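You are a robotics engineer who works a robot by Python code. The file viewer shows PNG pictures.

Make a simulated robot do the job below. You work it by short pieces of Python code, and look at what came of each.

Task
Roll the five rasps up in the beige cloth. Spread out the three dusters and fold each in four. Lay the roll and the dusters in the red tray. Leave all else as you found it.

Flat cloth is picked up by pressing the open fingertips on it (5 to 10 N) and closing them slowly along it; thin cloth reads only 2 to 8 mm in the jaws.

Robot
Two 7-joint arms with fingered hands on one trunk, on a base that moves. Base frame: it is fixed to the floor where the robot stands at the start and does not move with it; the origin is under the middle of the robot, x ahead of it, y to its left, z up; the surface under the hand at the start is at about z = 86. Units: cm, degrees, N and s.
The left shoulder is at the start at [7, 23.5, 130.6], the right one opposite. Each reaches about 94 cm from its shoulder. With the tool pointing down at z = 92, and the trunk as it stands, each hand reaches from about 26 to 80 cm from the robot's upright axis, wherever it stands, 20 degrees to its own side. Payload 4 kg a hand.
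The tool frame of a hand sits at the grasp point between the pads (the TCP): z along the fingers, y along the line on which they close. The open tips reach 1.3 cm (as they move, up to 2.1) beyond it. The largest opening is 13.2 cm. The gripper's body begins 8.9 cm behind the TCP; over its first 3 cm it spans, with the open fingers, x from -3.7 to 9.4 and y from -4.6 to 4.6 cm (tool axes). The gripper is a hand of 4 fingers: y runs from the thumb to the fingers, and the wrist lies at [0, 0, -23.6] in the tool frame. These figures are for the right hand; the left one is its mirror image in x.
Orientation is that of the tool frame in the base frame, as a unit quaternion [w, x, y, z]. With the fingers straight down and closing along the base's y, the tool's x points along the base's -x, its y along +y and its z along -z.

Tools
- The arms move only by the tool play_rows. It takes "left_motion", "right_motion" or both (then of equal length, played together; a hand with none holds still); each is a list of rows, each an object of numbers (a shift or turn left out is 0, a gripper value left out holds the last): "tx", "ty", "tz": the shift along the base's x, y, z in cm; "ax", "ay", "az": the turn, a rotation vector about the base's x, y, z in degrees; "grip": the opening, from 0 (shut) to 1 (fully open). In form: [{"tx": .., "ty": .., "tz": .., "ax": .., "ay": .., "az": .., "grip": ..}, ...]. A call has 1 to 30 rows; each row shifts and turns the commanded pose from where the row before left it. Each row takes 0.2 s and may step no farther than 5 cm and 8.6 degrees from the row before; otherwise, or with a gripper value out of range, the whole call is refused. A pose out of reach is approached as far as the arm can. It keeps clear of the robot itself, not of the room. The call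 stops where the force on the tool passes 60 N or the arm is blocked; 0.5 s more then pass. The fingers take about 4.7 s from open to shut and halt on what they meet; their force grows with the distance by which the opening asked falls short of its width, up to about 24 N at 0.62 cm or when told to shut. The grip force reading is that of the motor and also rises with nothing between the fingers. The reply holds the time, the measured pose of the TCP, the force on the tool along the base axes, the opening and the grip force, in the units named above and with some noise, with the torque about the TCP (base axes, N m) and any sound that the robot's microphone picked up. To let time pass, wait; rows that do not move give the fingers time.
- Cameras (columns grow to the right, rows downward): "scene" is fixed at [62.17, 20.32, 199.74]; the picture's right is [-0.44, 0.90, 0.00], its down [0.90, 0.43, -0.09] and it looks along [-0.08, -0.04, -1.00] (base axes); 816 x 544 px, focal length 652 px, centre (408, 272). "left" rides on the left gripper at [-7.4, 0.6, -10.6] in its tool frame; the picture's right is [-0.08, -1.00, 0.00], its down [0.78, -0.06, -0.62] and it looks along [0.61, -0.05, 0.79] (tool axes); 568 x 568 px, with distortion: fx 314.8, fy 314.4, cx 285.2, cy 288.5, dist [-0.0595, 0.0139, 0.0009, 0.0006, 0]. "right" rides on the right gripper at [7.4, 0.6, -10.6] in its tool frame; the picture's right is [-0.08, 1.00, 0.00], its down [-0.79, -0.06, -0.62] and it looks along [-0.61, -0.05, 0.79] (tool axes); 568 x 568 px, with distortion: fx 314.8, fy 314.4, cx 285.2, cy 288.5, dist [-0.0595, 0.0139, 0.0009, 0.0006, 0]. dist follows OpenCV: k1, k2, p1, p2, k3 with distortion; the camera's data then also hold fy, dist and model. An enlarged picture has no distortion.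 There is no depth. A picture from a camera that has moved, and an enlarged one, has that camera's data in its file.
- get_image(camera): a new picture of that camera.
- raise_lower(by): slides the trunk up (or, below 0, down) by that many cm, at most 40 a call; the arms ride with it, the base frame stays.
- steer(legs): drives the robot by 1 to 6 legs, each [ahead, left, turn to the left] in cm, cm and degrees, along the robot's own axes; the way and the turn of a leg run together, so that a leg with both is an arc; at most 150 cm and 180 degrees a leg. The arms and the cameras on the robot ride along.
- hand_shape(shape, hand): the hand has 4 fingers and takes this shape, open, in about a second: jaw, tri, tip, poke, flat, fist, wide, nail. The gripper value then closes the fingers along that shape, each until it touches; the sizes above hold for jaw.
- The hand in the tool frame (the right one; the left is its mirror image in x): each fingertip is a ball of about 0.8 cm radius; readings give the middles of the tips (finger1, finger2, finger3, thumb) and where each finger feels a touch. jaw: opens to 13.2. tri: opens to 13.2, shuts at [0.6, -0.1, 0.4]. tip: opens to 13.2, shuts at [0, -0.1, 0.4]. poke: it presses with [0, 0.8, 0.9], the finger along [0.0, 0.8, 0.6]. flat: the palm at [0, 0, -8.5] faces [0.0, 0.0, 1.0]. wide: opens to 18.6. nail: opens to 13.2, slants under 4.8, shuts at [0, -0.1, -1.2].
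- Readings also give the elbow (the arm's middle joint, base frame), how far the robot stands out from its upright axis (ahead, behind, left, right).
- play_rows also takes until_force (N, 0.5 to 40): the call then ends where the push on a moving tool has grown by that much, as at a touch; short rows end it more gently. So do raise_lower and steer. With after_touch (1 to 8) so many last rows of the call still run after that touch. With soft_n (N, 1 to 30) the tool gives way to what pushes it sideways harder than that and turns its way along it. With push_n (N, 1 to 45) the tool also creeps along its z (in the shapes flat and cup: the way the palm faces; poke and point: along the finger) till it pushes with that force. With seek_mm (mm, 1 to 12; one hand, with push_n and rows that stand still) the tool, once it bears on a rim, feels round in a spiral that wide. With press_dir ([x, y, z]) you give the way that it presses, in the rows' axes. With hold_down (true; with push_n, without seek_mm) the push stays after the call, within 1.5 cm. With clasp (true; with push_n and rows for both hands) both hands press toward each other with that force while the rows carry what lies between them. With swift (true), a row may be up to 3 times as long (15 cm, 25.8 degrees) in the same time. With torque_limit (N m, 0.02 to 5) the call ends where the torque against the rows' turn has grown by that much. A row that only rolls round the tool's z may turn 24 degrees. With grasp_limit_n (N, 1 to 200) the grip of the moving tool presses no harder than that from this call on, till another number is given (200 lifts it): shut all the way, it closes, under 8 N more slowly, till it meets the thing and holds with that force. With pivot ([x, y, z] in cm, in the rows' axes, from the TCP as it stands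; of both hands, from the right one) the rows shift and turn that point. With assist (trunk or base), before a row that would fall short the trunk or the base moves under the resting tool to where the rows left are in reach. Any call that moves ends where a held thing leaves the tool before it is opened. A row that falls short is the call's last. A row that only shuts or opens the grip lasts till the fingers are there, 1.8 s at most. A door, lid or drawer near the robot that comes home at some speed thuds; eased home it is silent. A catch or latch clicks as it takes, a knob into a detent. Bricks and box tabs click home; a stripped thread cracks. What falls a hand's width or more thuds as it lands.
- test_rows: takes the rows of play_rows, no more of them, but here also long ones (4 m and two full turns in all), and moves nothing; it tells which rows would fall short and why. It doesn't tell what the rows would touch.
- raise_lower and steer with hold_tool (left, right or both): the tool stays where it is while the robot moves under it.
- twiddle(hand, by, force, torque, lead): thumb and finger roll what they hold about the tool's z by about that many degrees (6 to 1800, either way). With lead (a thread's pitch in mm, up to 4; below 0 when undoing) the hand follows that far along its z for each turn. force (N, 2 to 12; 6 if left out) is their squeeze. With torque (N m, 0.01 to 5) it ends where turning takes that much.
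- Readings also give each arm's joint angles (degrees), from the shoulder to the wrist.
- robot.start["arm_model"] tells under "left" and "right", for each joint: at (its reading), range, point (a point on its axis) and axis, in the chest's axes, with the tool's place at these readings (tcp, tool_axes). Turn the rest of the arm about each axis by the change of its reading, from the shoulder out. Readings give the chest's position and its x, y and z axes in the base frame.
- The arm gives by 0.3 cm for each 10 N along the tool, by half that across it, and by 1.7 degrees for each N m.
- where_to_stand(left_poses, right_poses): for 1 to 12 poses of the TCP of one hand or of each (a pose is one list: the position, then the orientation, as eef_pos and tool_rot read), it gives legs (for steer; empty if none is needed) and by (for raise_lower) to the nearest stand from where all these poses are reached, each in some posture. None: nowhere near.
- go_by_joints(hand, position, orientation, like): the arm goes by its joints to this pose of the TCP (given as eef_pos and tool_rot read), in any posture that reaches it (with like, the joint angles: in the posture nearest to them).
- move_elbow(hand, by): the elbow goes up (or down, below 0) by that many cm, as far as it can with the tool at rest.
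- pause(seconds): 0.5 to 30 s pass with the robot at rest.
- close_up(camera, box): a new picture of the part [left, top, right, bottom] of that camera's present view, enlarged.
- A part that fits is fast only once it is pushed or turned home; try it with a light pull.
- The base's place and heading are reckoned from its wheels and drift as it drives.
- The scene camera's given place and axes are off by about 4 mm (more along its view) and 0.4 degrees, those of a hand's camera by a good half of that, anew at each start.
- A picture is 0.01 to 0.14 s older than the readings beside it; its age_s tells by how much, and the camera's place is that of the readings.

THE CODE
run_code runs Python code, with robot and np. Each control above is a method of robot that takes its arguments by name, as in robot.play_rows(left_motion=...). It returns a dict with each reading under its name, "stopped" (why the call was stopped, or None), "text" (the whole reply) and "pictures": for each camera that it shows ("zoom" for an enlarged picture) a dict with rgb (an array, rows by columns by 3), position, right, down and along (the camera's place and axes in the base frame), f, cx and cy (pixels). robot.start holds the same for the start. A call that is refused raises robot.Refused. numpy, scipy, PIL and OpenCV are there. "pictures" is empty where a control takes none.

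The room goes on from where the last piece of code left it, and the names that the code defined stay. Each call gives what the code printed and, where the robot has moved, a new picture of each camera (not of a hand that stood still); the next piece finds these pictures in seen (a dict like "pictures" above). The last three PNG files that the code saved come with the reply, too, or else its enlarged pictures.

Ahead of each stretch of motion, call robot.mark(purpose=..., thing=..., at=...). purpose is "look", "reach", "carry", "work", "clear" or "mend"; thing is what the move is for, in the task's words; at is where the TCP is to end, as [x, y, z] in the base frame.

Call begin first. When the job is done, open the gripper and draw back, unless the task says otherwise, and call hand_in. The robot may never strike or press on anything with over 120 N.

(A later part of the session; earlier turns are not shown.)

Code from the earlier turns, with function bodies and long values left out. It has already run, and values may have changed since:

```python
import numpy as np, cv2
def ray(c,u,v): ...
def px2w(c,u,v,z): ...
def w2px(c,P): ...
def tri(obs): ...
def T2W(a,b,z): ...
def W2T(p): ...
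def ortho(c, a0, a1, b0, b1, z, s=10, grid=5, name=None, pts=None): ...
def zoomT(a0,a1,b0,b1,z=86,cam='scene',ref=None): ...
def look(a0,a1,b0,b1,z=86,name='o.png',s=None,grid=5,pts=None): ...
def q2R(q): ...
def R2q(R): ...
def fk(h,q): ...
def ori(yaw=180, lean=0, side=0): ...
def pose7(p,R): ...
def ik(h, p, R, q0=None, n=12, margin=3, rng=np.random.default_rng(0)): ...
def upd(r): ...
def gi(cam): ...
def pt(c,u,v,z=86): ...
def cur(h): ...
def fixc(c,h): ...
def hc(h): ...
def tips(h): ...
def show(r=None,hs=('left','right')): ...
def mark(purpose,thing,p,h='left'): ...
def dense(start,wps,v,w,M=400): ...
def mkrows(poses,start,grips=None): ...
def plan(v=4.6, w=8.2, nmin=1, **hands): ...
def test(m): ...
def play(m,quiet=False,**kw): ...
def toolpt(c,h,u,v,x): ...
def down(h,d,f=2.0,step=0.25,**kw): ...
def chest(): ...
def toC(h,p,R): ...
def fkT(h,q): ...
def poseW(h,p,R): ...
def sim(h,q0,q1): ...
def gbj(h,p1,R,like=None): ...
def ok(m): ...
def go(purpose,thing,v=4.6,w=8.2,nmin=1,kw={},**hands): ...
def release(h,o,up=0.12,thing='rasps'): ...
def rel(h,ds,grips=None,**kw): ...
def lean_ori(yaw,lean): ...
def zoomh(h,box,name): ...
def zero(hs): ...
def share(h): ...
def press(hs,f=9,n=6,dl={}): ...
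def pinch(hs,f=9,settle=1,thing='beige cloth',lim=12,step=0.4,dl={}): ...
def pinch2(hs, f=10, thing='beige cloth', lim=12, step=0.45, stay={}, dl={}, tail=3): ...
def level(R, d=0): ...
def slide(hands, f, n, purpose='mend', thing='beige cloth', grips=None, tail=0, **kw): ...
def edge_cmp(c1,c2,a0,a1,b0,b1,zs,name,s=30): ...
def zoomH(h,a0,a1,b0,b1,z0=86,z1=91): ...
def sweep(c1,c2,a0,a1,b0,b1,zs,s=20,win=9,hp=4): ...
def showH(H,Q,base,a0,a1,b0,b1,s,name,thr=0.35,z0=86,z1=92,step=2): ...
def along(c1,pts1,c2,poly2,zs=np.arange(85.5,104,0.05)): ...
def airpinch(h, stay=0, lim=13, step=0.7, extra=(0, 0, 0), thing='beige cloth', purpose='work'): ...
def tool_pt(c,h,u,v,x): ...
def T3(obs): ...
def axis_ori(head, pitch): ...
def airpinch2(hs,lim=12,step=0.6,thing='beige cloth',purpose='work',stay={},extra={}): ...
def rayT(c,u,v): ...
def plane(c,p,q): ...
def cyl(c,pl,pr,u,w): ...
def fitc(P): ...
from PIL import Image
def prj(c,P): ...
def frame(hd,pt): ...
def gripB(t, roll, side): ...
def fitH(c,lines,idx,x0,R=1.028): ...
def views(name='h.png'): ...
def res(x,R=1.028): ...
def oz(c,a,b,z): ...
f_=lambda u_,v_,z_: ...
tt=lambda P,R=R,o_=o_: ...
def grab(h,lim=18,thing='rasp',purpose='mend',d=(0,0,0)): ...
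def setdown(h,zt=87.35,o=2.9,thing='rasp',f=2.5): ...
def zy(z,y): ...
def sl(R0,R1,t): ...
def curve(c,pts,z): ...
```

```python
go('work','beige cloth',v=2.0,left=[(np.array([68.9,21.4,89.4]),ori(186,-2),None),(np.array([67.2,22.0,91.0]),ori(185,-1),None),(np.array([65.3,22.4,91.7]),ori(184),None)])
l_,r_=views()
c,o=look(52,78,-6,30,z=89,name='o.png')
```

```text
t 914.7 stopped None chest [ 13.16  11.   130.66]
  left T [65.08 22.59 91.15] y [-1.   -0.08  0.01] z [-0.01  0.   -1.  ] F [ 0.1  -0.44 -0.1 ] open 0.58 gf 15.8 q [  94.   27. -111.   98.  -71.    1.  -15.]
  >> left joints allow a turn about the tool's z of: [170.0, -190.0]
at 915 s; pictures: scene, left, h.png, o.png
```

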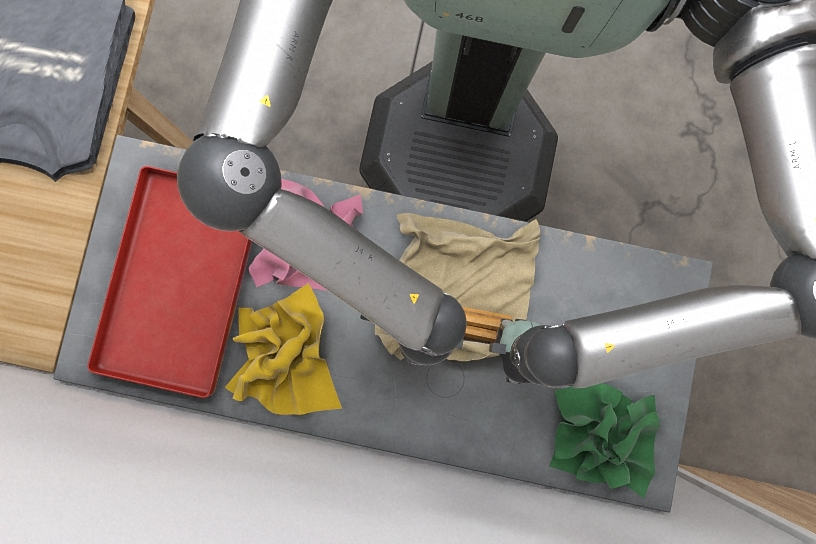

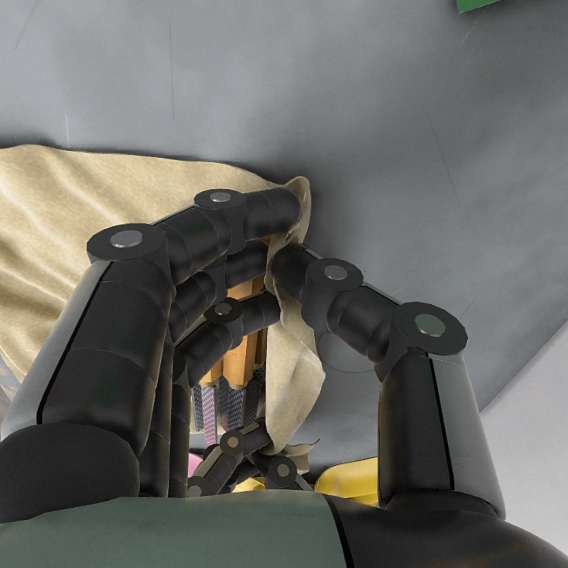

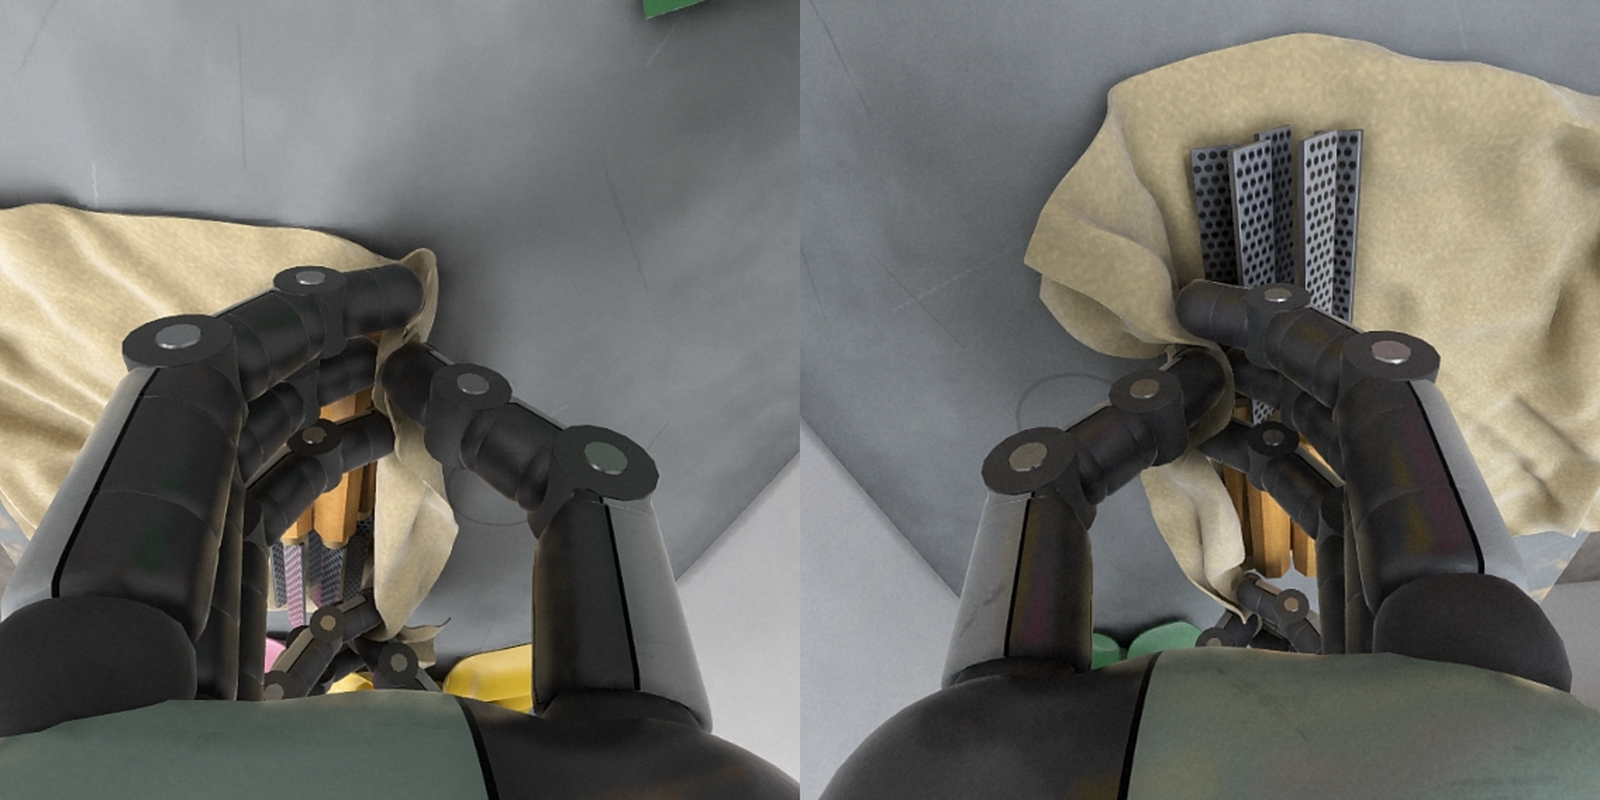

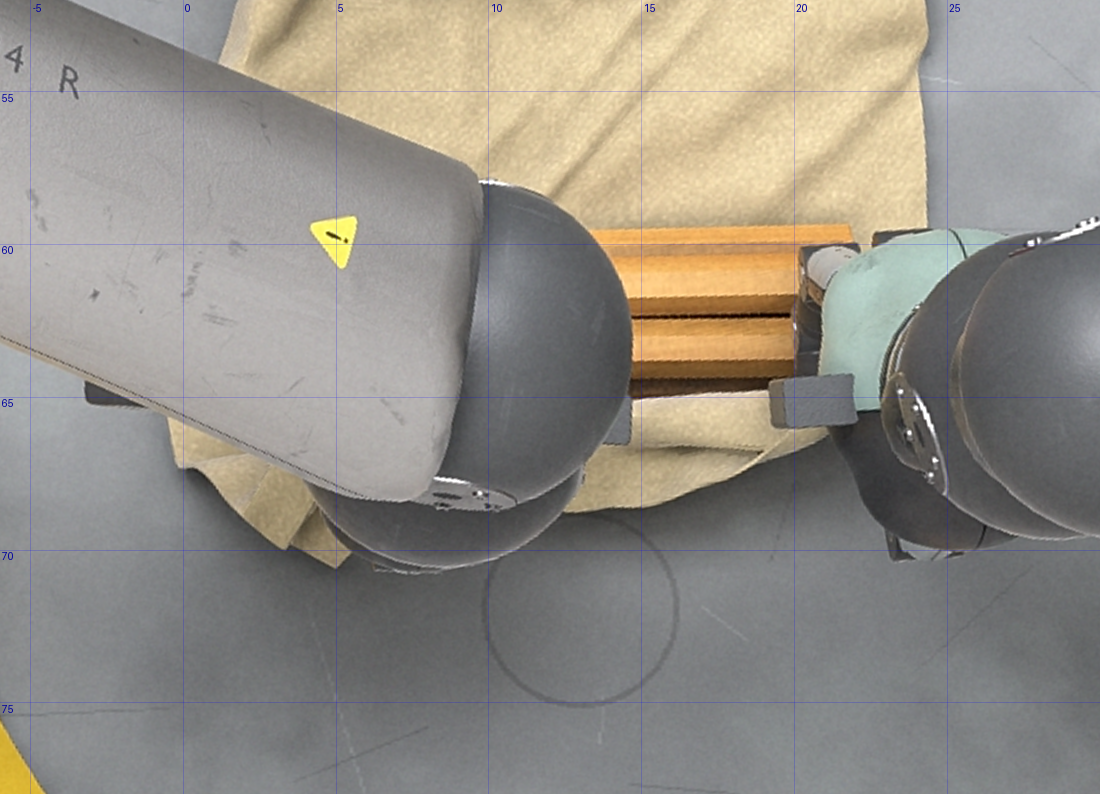

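```python
go('work','beige cloth',v=1.2,left=[(np.array([63.5,22.7,91.45]),ori(183),None),(np.array([61.8,22.9,91.35]),ori(182),None)],right=[(np.array([64.2,7.1,91.5]),ori(178),None),(np.array([62.8,7.0,91.3]),ori(178),None)])
l_,r_=views()
lz=zoomh('left',[120,130,400,480],'z.png')
rz=zoomh('right',[130,30,450,480],'z2.png')
```

```text
t 916.2 stopped None chest [ 13.14  10.99 130.66]
  left T [61.78 22.83 91.34] y [-1.   -0.03  0.  ] z [-0.  0. -1.] F [-0.22 -0.05  0.1 ] open 0.56 gf 16.0 q [  94.   29. -110.  106.  -72.   -1.  -13.]
  right T [62.79  6.98 91.3 ] y [-1.    0.04  0.  ] z [-0.  0. -1.] F [0.  0.  0.2] open 0.05 gf 16.1 q [ 101.    9. -119.   96.  -62.    8.   -2.]
  >> left joints allow a turn about the tool's z of: [170.0, -190.0] | right joints allow a turn about the tool's z of: [180.0, -180.0]
at 916 s; pictures: scene, right, left, h.png, z.png, z2.png
```

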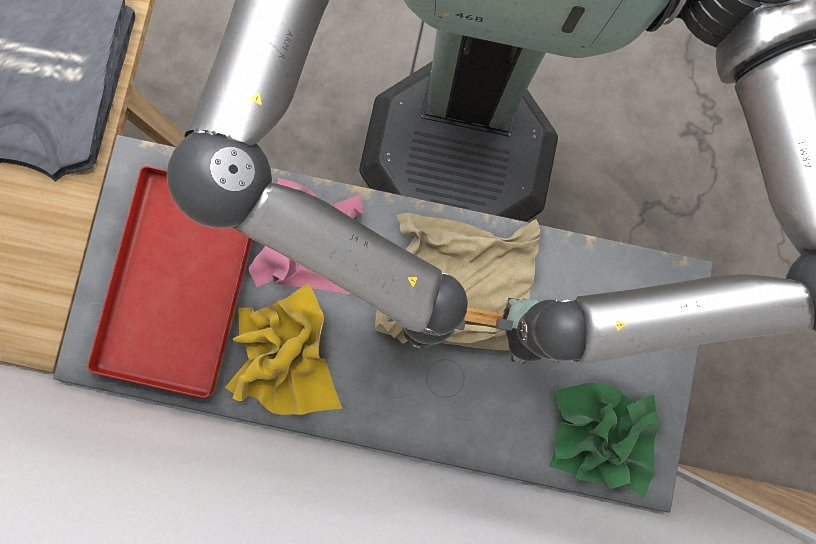

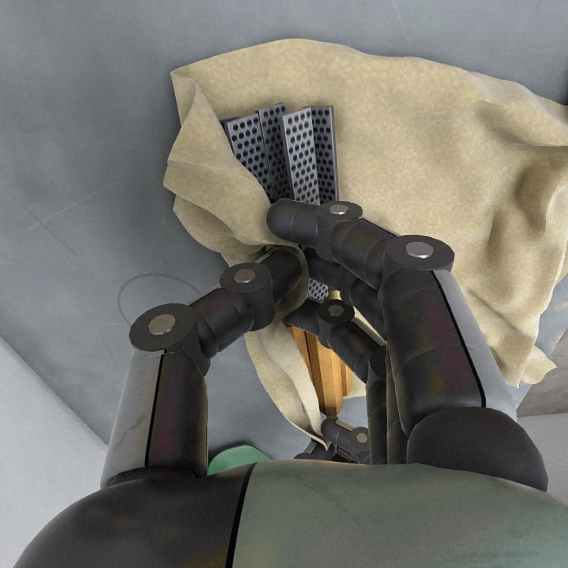

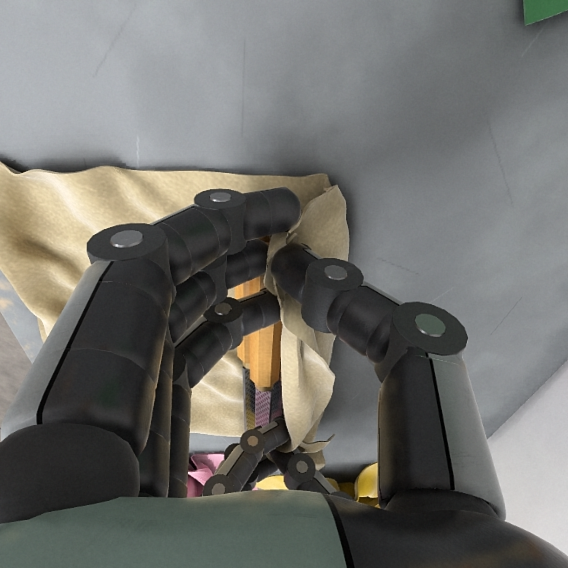

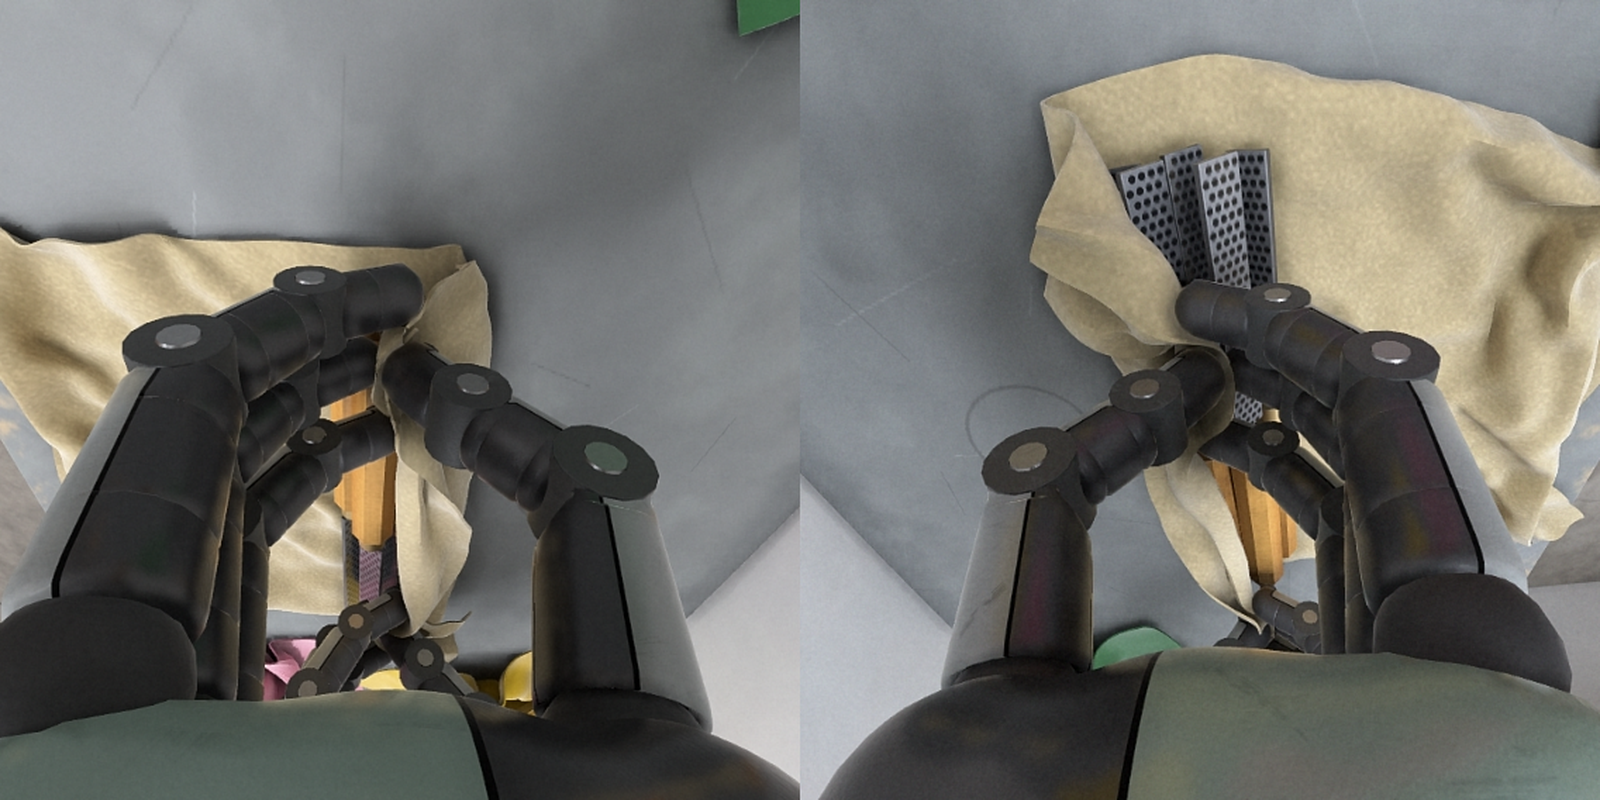

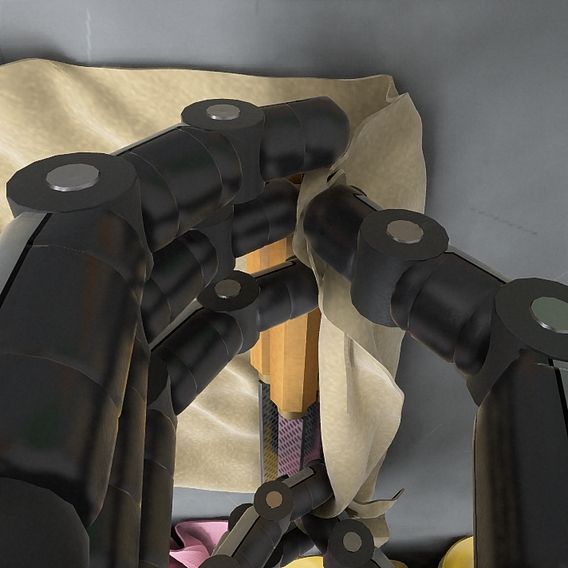

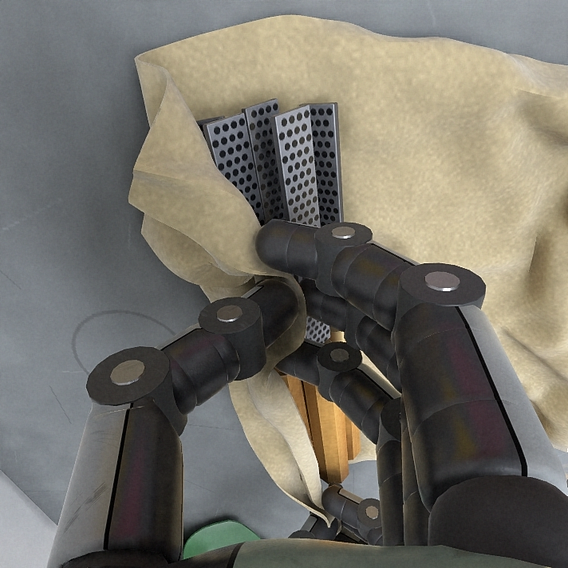

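```python
go('work','beige cloth',v=1.0,left=[(np.array([60.4,22.9,91.0]),ori(182),None)],nmin=2)
mark('work','beige cloth',np.array([60,7,91.1]),'right')
rel('right',[(-0.5,0,0),(-0.7,0,0),(-0.8,0,-0.1),(-0.8,0,-0.1)],grips=[1.3,1.8,2.4,3.0])
print(tips('right'))
l_,r_=views()
rz=zoomh('right',[100,30,450,480],'z2.png')
c,o=look(52,78,-6,30,z=89,name='o.png')
```

```text
t 917.4 stopped None chest [ 13.14  10.99 130.66]
  left T [60.39 22.96 91.08] y [-1.   -0.04 -0.  ] z [ 0.  0. -1.] F [ 0.15 -0.24  0.  ] open 0.56 gf 15.7 q [  94.   30. -110.  109.  -72.   -3.  -11.]
  >> left joints allow a turn about the tool's z of: [170.0, -180.0]
t 918.7 stopped None chest [ 13.12  10.97 130.66]
  right T [59.98  6.97 91.14] y [-1.    0.04 -0.  ] z [ 0.  0. -1.] F [-0.49  0.12  0.2 ] open 2.4 gf 0.0 q [ 101.   10. -118.  101.  -62.    5.    2.]
  >> right joints allow a turn about the tool's z of: [170.0, -190.0]
[[57.8   4.78 90.49]
 [57.87  7.09 90.5 ]
 [58.03  9.35 90.54]
 [62.17  6.86 90.71]]
at 919 s; pictures: scene, right, left, h.png, z2.png, o.png
```

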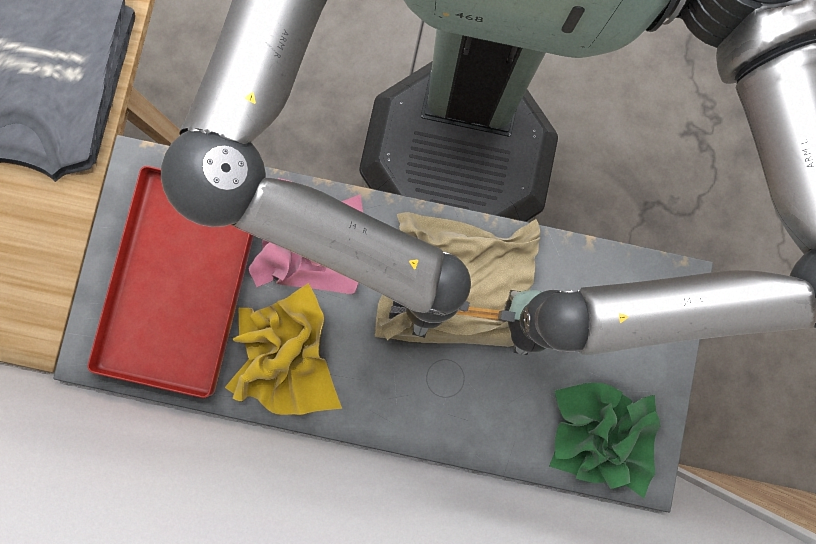

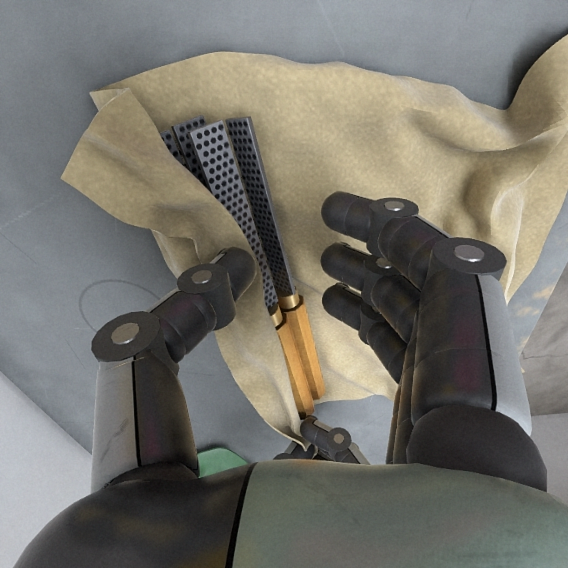

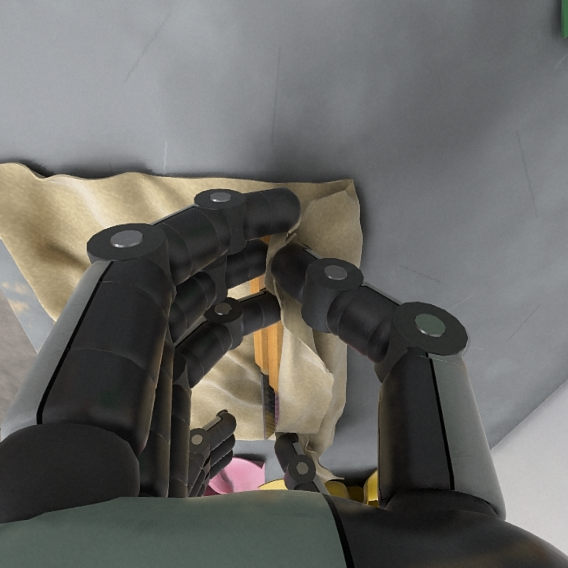

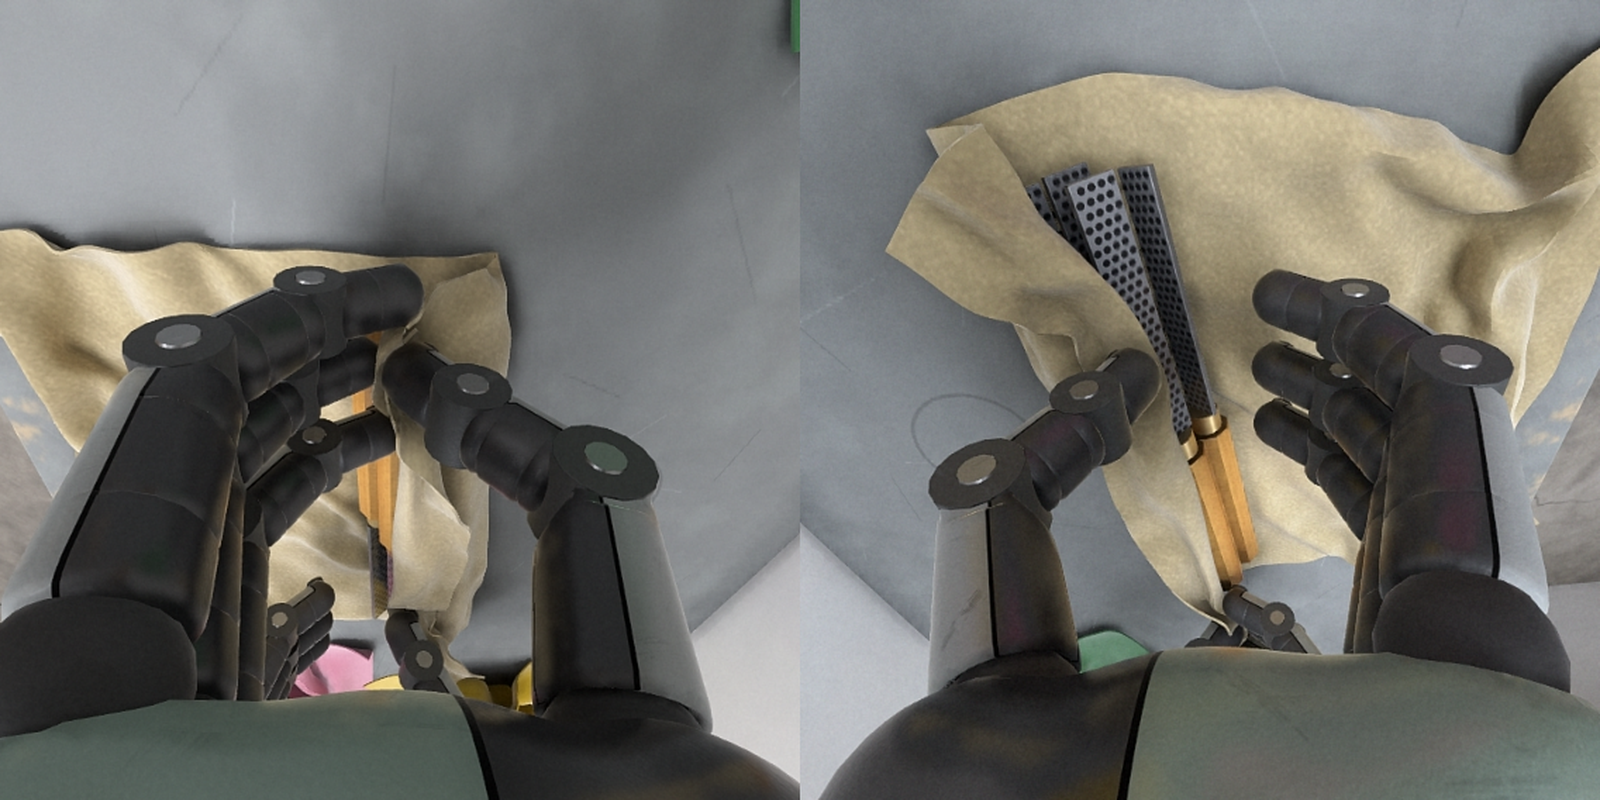

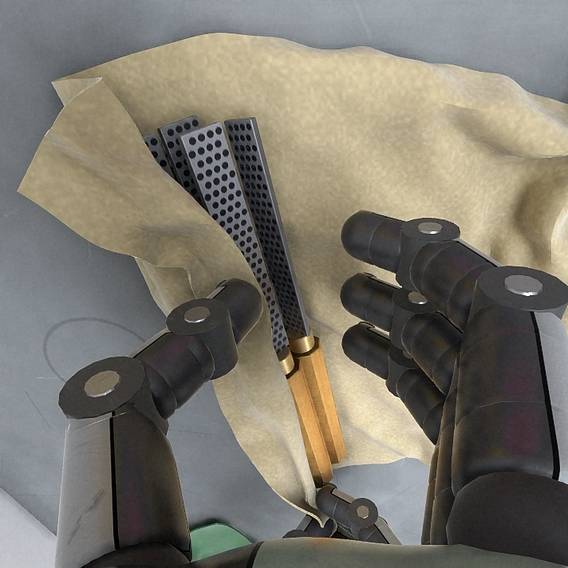

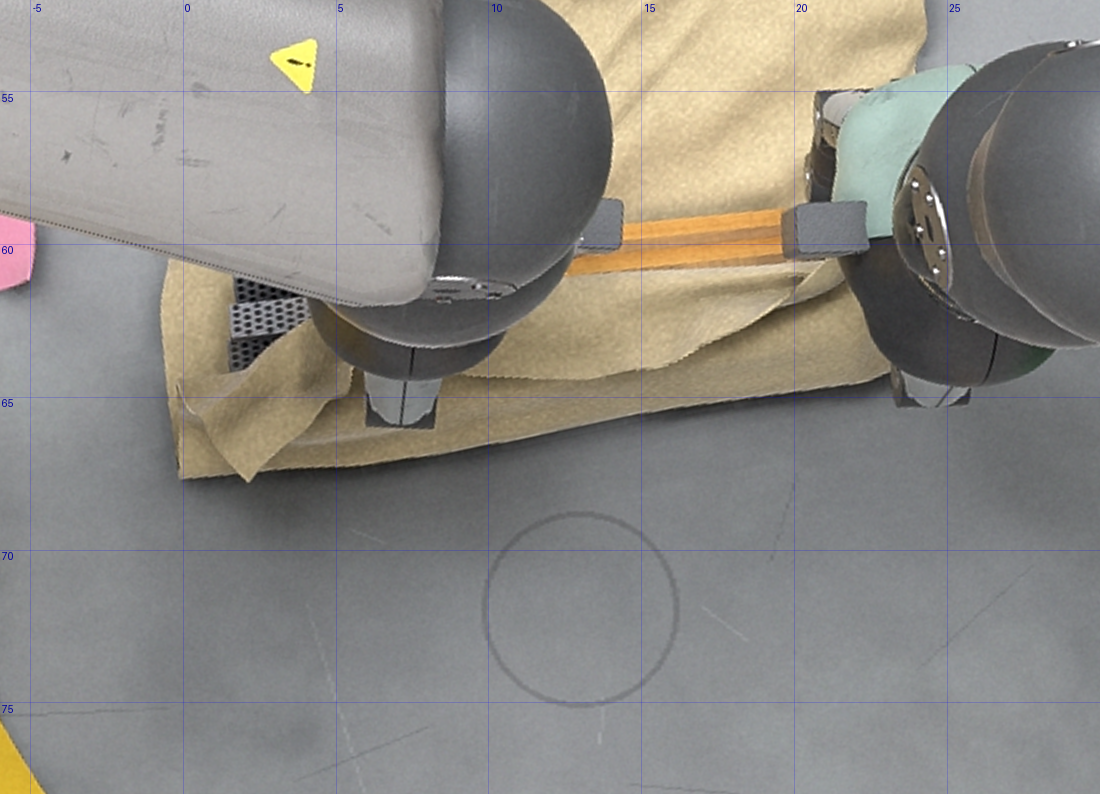

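```python
rz=zoomh('right',[40,60,280,300],'z.png')
lz=zoomh('left',[240,340,390,490],'z2.png')
cz=zoomT(58,70,-3,14,89);Image.fromarray(cz['rgb']).save('z3.png')
```

```text
at 919 s; pictures: z.png, z2.png, z3.png
```

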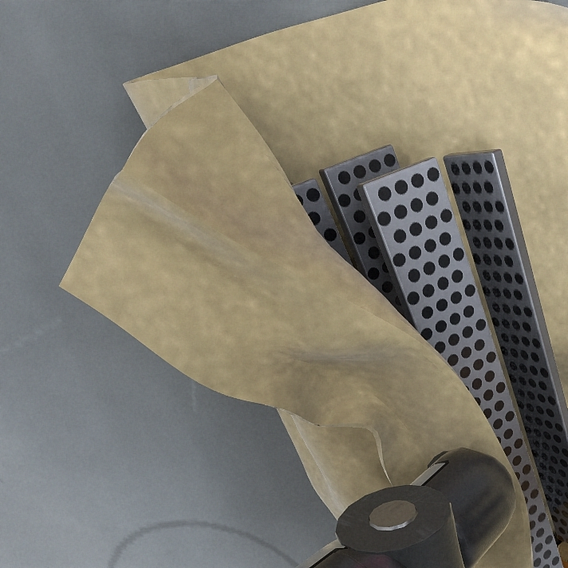

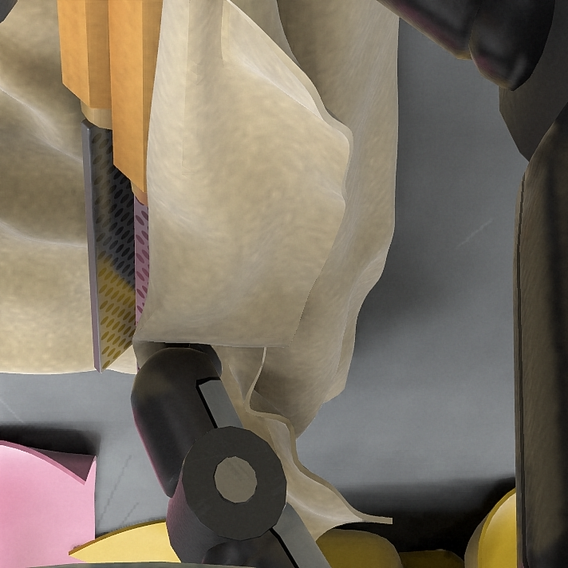

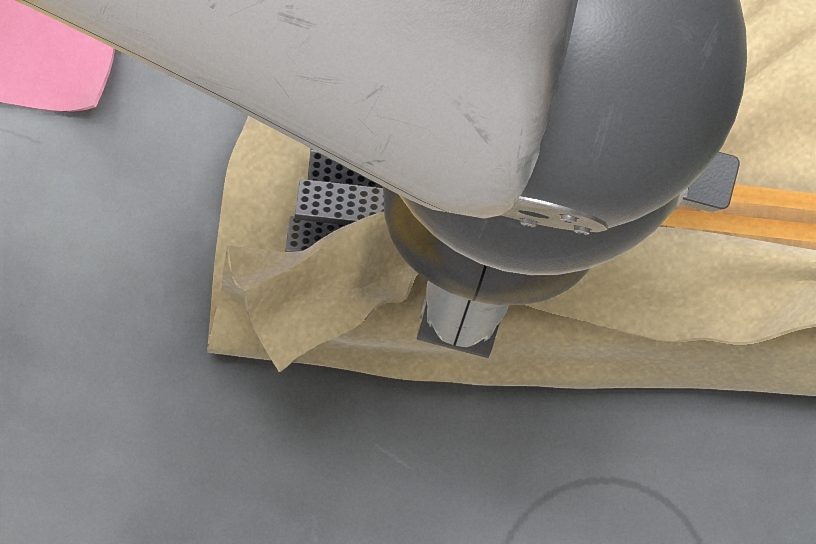

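```python
print('corner',T3([(rz,60,287),(lz,392,520),(cz,279,372)]))
print('edge fold top',T3([(rz,216,76),(cz,228,246)]))
print('edge base',T3([(rz,123,84),(cz,208,351)]))
print('edge kink',T3([(rz,112,180),(cz,246,295)]))
print('hem kink',T3([(rz,374,429),(cz,406,300)]))
print('hem mid',T3([(rz,260,403),(cz,368,318)]))
print('top blade tips',T3([(rz,360,183),(cz,296,214)]),T3([(rz,436,158),(cz,300,180)]))
print('low blade tip',T3([(rz,320,168),(cz,286,250)]))
def hemz(cA,ptsA,cB,ptsB,z0=85.5,z1=93):
    for u,v in ptsA:
        best=[]
        for z in np.arange(z0,z1,0.1):
            p=W2T(px2w(cA,u,v,z))[:2];C=curve(cB,ptsB,z)
            C=np.vstack([np.linspace(C[i],C[i+1],20) for i in range(len(C)-1)])
            best.append((np.linalg.norm(C-p,axis=1).min(),z,p))
        b=min(best,key=lambda x:x[0]);print(u,v,np.round(b[0],2),round(b[1],1),np.round(b[2],1))
hemz(cz,[(560,315),(620,335),(680,340),(750,345),(800,330)],lz,[(225,0),(280,50),(325,105),(352,135),(347,200),(325,270),(295,345)])
```

```text
corner (array([67.72,  2.18, 90.8 ]), [0.2, 0.16, 0.06])
edge fold top (array([64.45, -0.13, 89.6 ]), [0.01, 0.01])
edge base (array([67.71, -0.16, 86.2 ]), [0.05, 0.05])
edge kink (array([65.76,  0.78, 91.04]), [0.02, 0.02])
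hem kink (array([64.51,  5.73, 88.98]), [0.49, 0.49])
hem mid (array([65.58,  4.54, 90.25]), [0.13, 0.13])
top blade tips (array([63.07,  1.62, 88.75]), [0.01, 0.01]) (array([61.97,  1.52, 87.63]), [0.04, 0.04])
low blade tip (array([64.18,  1.52, 87.28]), [0.0, 0.0])
560 315 0.05 90.6 [64.4 10. ]
620 335 0.03 90.1 [64.6 11.9]
680 340 0.02 88.8 [64.3 13.8]
750 345 0.03 90.7 [64.  15.7]
800 330 0.02 91.2 [63.3 17. ]
at 919 s; pictures: none, as the robot has not moved
```

```python
def th2(p,R,o): return np.array(p,float)-R@np.array([0,-(o/2+0.95),0.4])
def fi2(p,R,o): return np.array(p,float)-R@np.array([0,(o/2+0.8),0.5])
Ra=ori(178,-25)
wp=[(th2((63.3,6.6,92.6),ori(178,-5),3.3),ori(178,-5),5.5),
    (th2((68.3,4.2,92.9),ori(178,-18),5),ori(178,-18),5.5),
    (th2((70.2,2.7,91.0),Ra,5.5),Ra,5.5),
    (th2((69.3,2.6,89.2),Ra,5.5),Ra,5.5)]
go('reach','beige cloth',v=2.6,right=wp)
print(tips('right'))
go('work','beige cloth',v=1.3,right=[(th2((66.5,2.7,89.2),Ra,5.5),Ra,None),(th2((65.0,2.8,90.7),Ra,5.5),Ra,None)])
print(tips('right'))
l_,r_=views()
rz=zoomh('right',[100,130,400,430],'z2.png')
```

```text
t 920.6 stopped None chest [ 13.15  10.98 130.66]
  right T [66.18  2.78 91.04] y [-0.9   0.03  0.42] z [-0.43 -0.   -0.91] F [-1.26 -0.52  1.  ] open 5.39 gf 0.1 q [  96.   -3. -133.   56.  -72.   50.  -33.]
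  >> right joints allow a turn about the tool's z of: [210.0, -150.0]
[[62.65  0.55 91.99]
 [62.89  2.88 92.08]
 [62.78  5.08 91.98]
 [69.31  2.66 89.06]]
t 922.1 stopped None chest [ 13.15  10.98 130.66]
  right T [61.78  2.96 92.69] y [-0.91  0.04  0.42] z [-0.42  0.   -0.91] F [-0.97 -0.59  1.  ] open 5.41 gf 0.1 q [  99.    6. -123.   74.  -72.   40.  -24.]
  >> right joints allow a turn about the tool's z of: [200.0, -160.0]
[[58.22  0.76 93.61]
 [58.48  3.08 93.71]
 [58.39  5.29 93.61]
 [64.92  2.82 90.73]]
at 922 s; pictures: scene, right, h.png, z2.png
```

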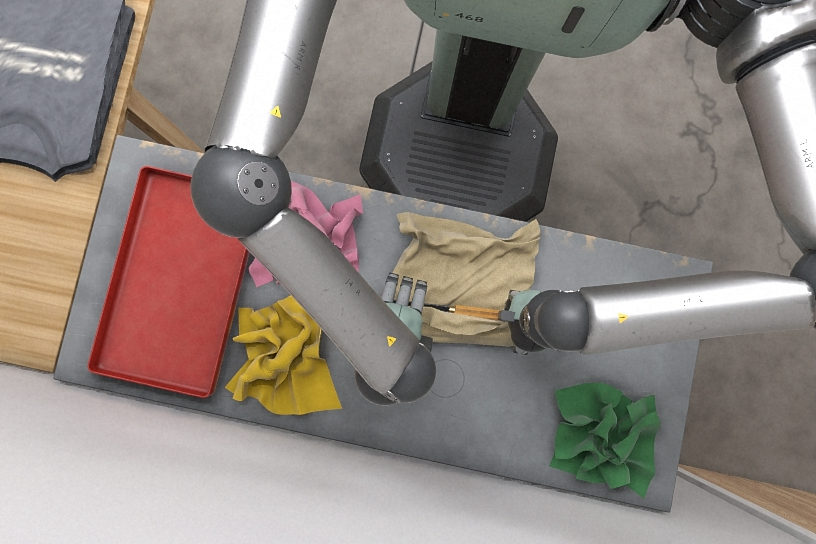

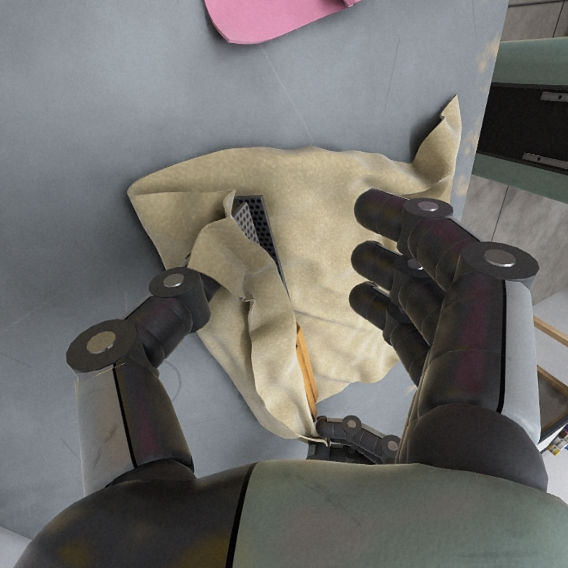

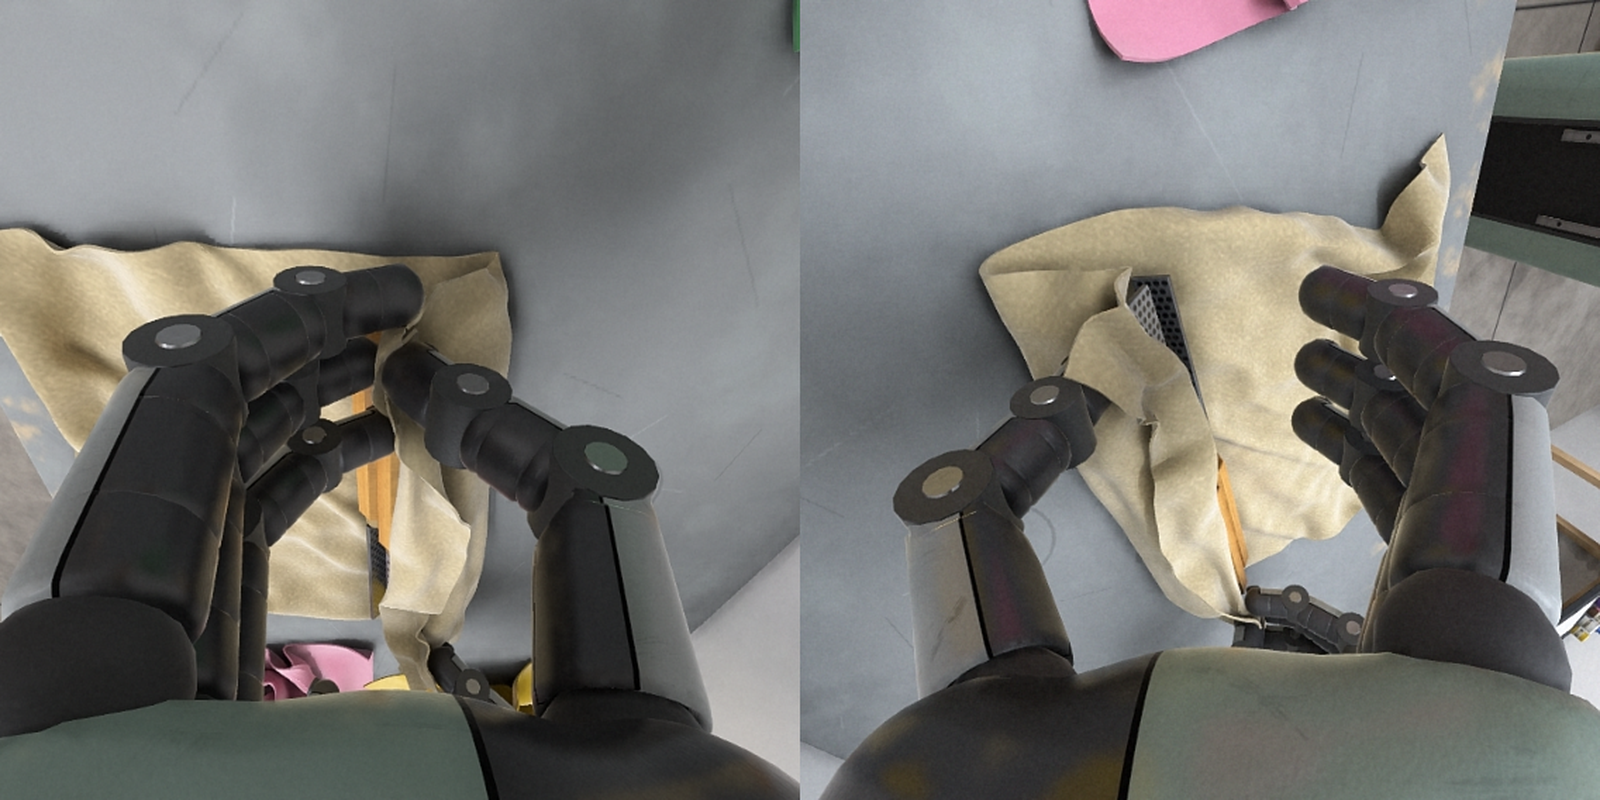

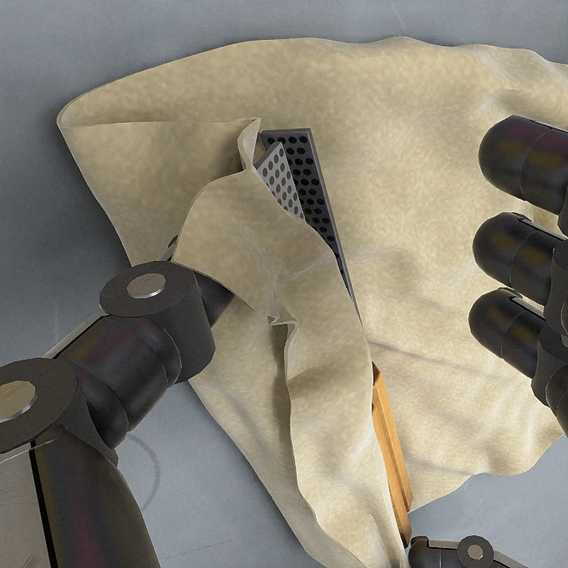

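```python
airpinch('right',stay=1,lim=13,step=0.65,extra=(-0.8,0,0.4))
rz=zoomh('right',[130,130,430,430],'z2.png')
```

```text
t 924.6 stopped None chest [ 13.16  10.99 130.66]
  right T [63.31  2.85 92.06] y [-0.91  0.04  0.42] z [-0.42 -0.   -0.91] F [-0.77 -0.22  0.9 ] open 0.0 gf 0.0 q [  98.    4. -125.   68.  -72.   42.  -27.]
  >> left_mean force: [-0.05, -0.32, 0.12] | right_mean force: [-0.76, -0.44, 0.89] | right joints allow a turn about the tool's z of: [200.0, -160.0]
[[2.24, 0.61, 0.58], [0.01, 0.91, 0.46], [-2.31, 0.47, 0.69], [-0.04, -0.81, 0.44]]
at 925 s; pictures: scene, right, z2.png
```

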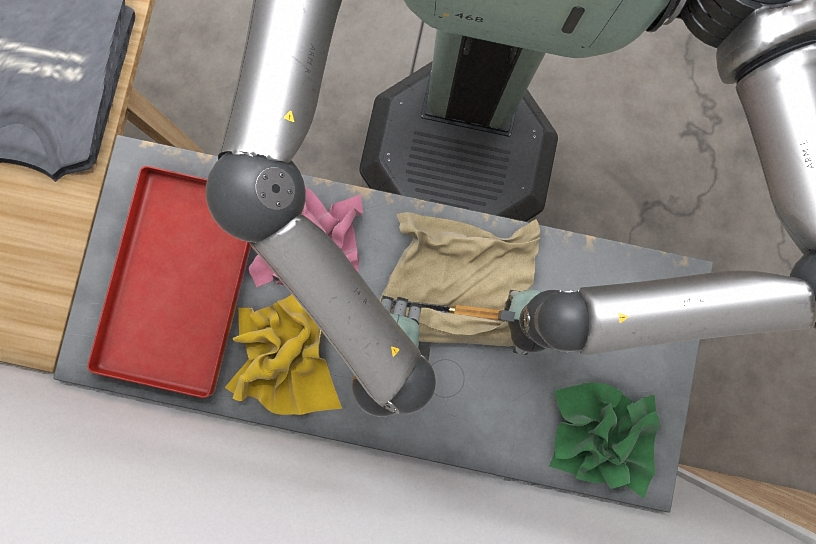

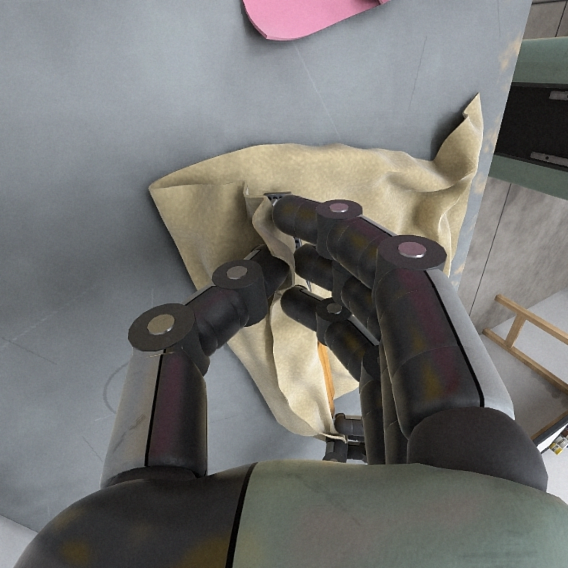

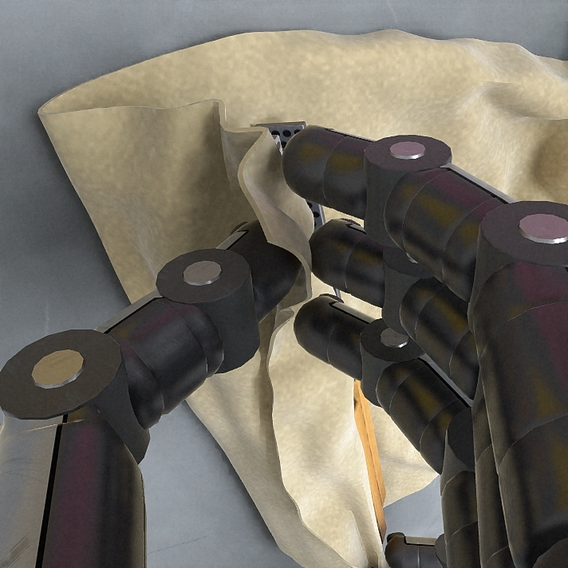

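```python
go('work','beige cloth',v=1.5,right=[(np.array([62.0,2.3,92.6]),ori(178,-18),None),(np.array([60.0,1.7,91.6]),ori(178,-8),None),(np.array([58.9,1.4,89.6]),ori(178,0),None)])
l_,r_=views()
c,o=look(52,78,-6,30,z=89,name='o.png')
```

```text
t 926.7 stopped None chest [ 13.1   10.96 130.66]
  right T [58.85  1.43 89.63] y [-1.    0.03  0.  ] z [ 0.  0. -1.] F [-0.15  1.07  1.1 ] open 0.0 gf 13.3 q [ 100.   19. -120.  108.  -62.    1.   -2.]
  >> right joints allow a turn about the tool's z of: [180.0, -180.0]
at 927 s; pictures: scene, right, h.png, o.png
```

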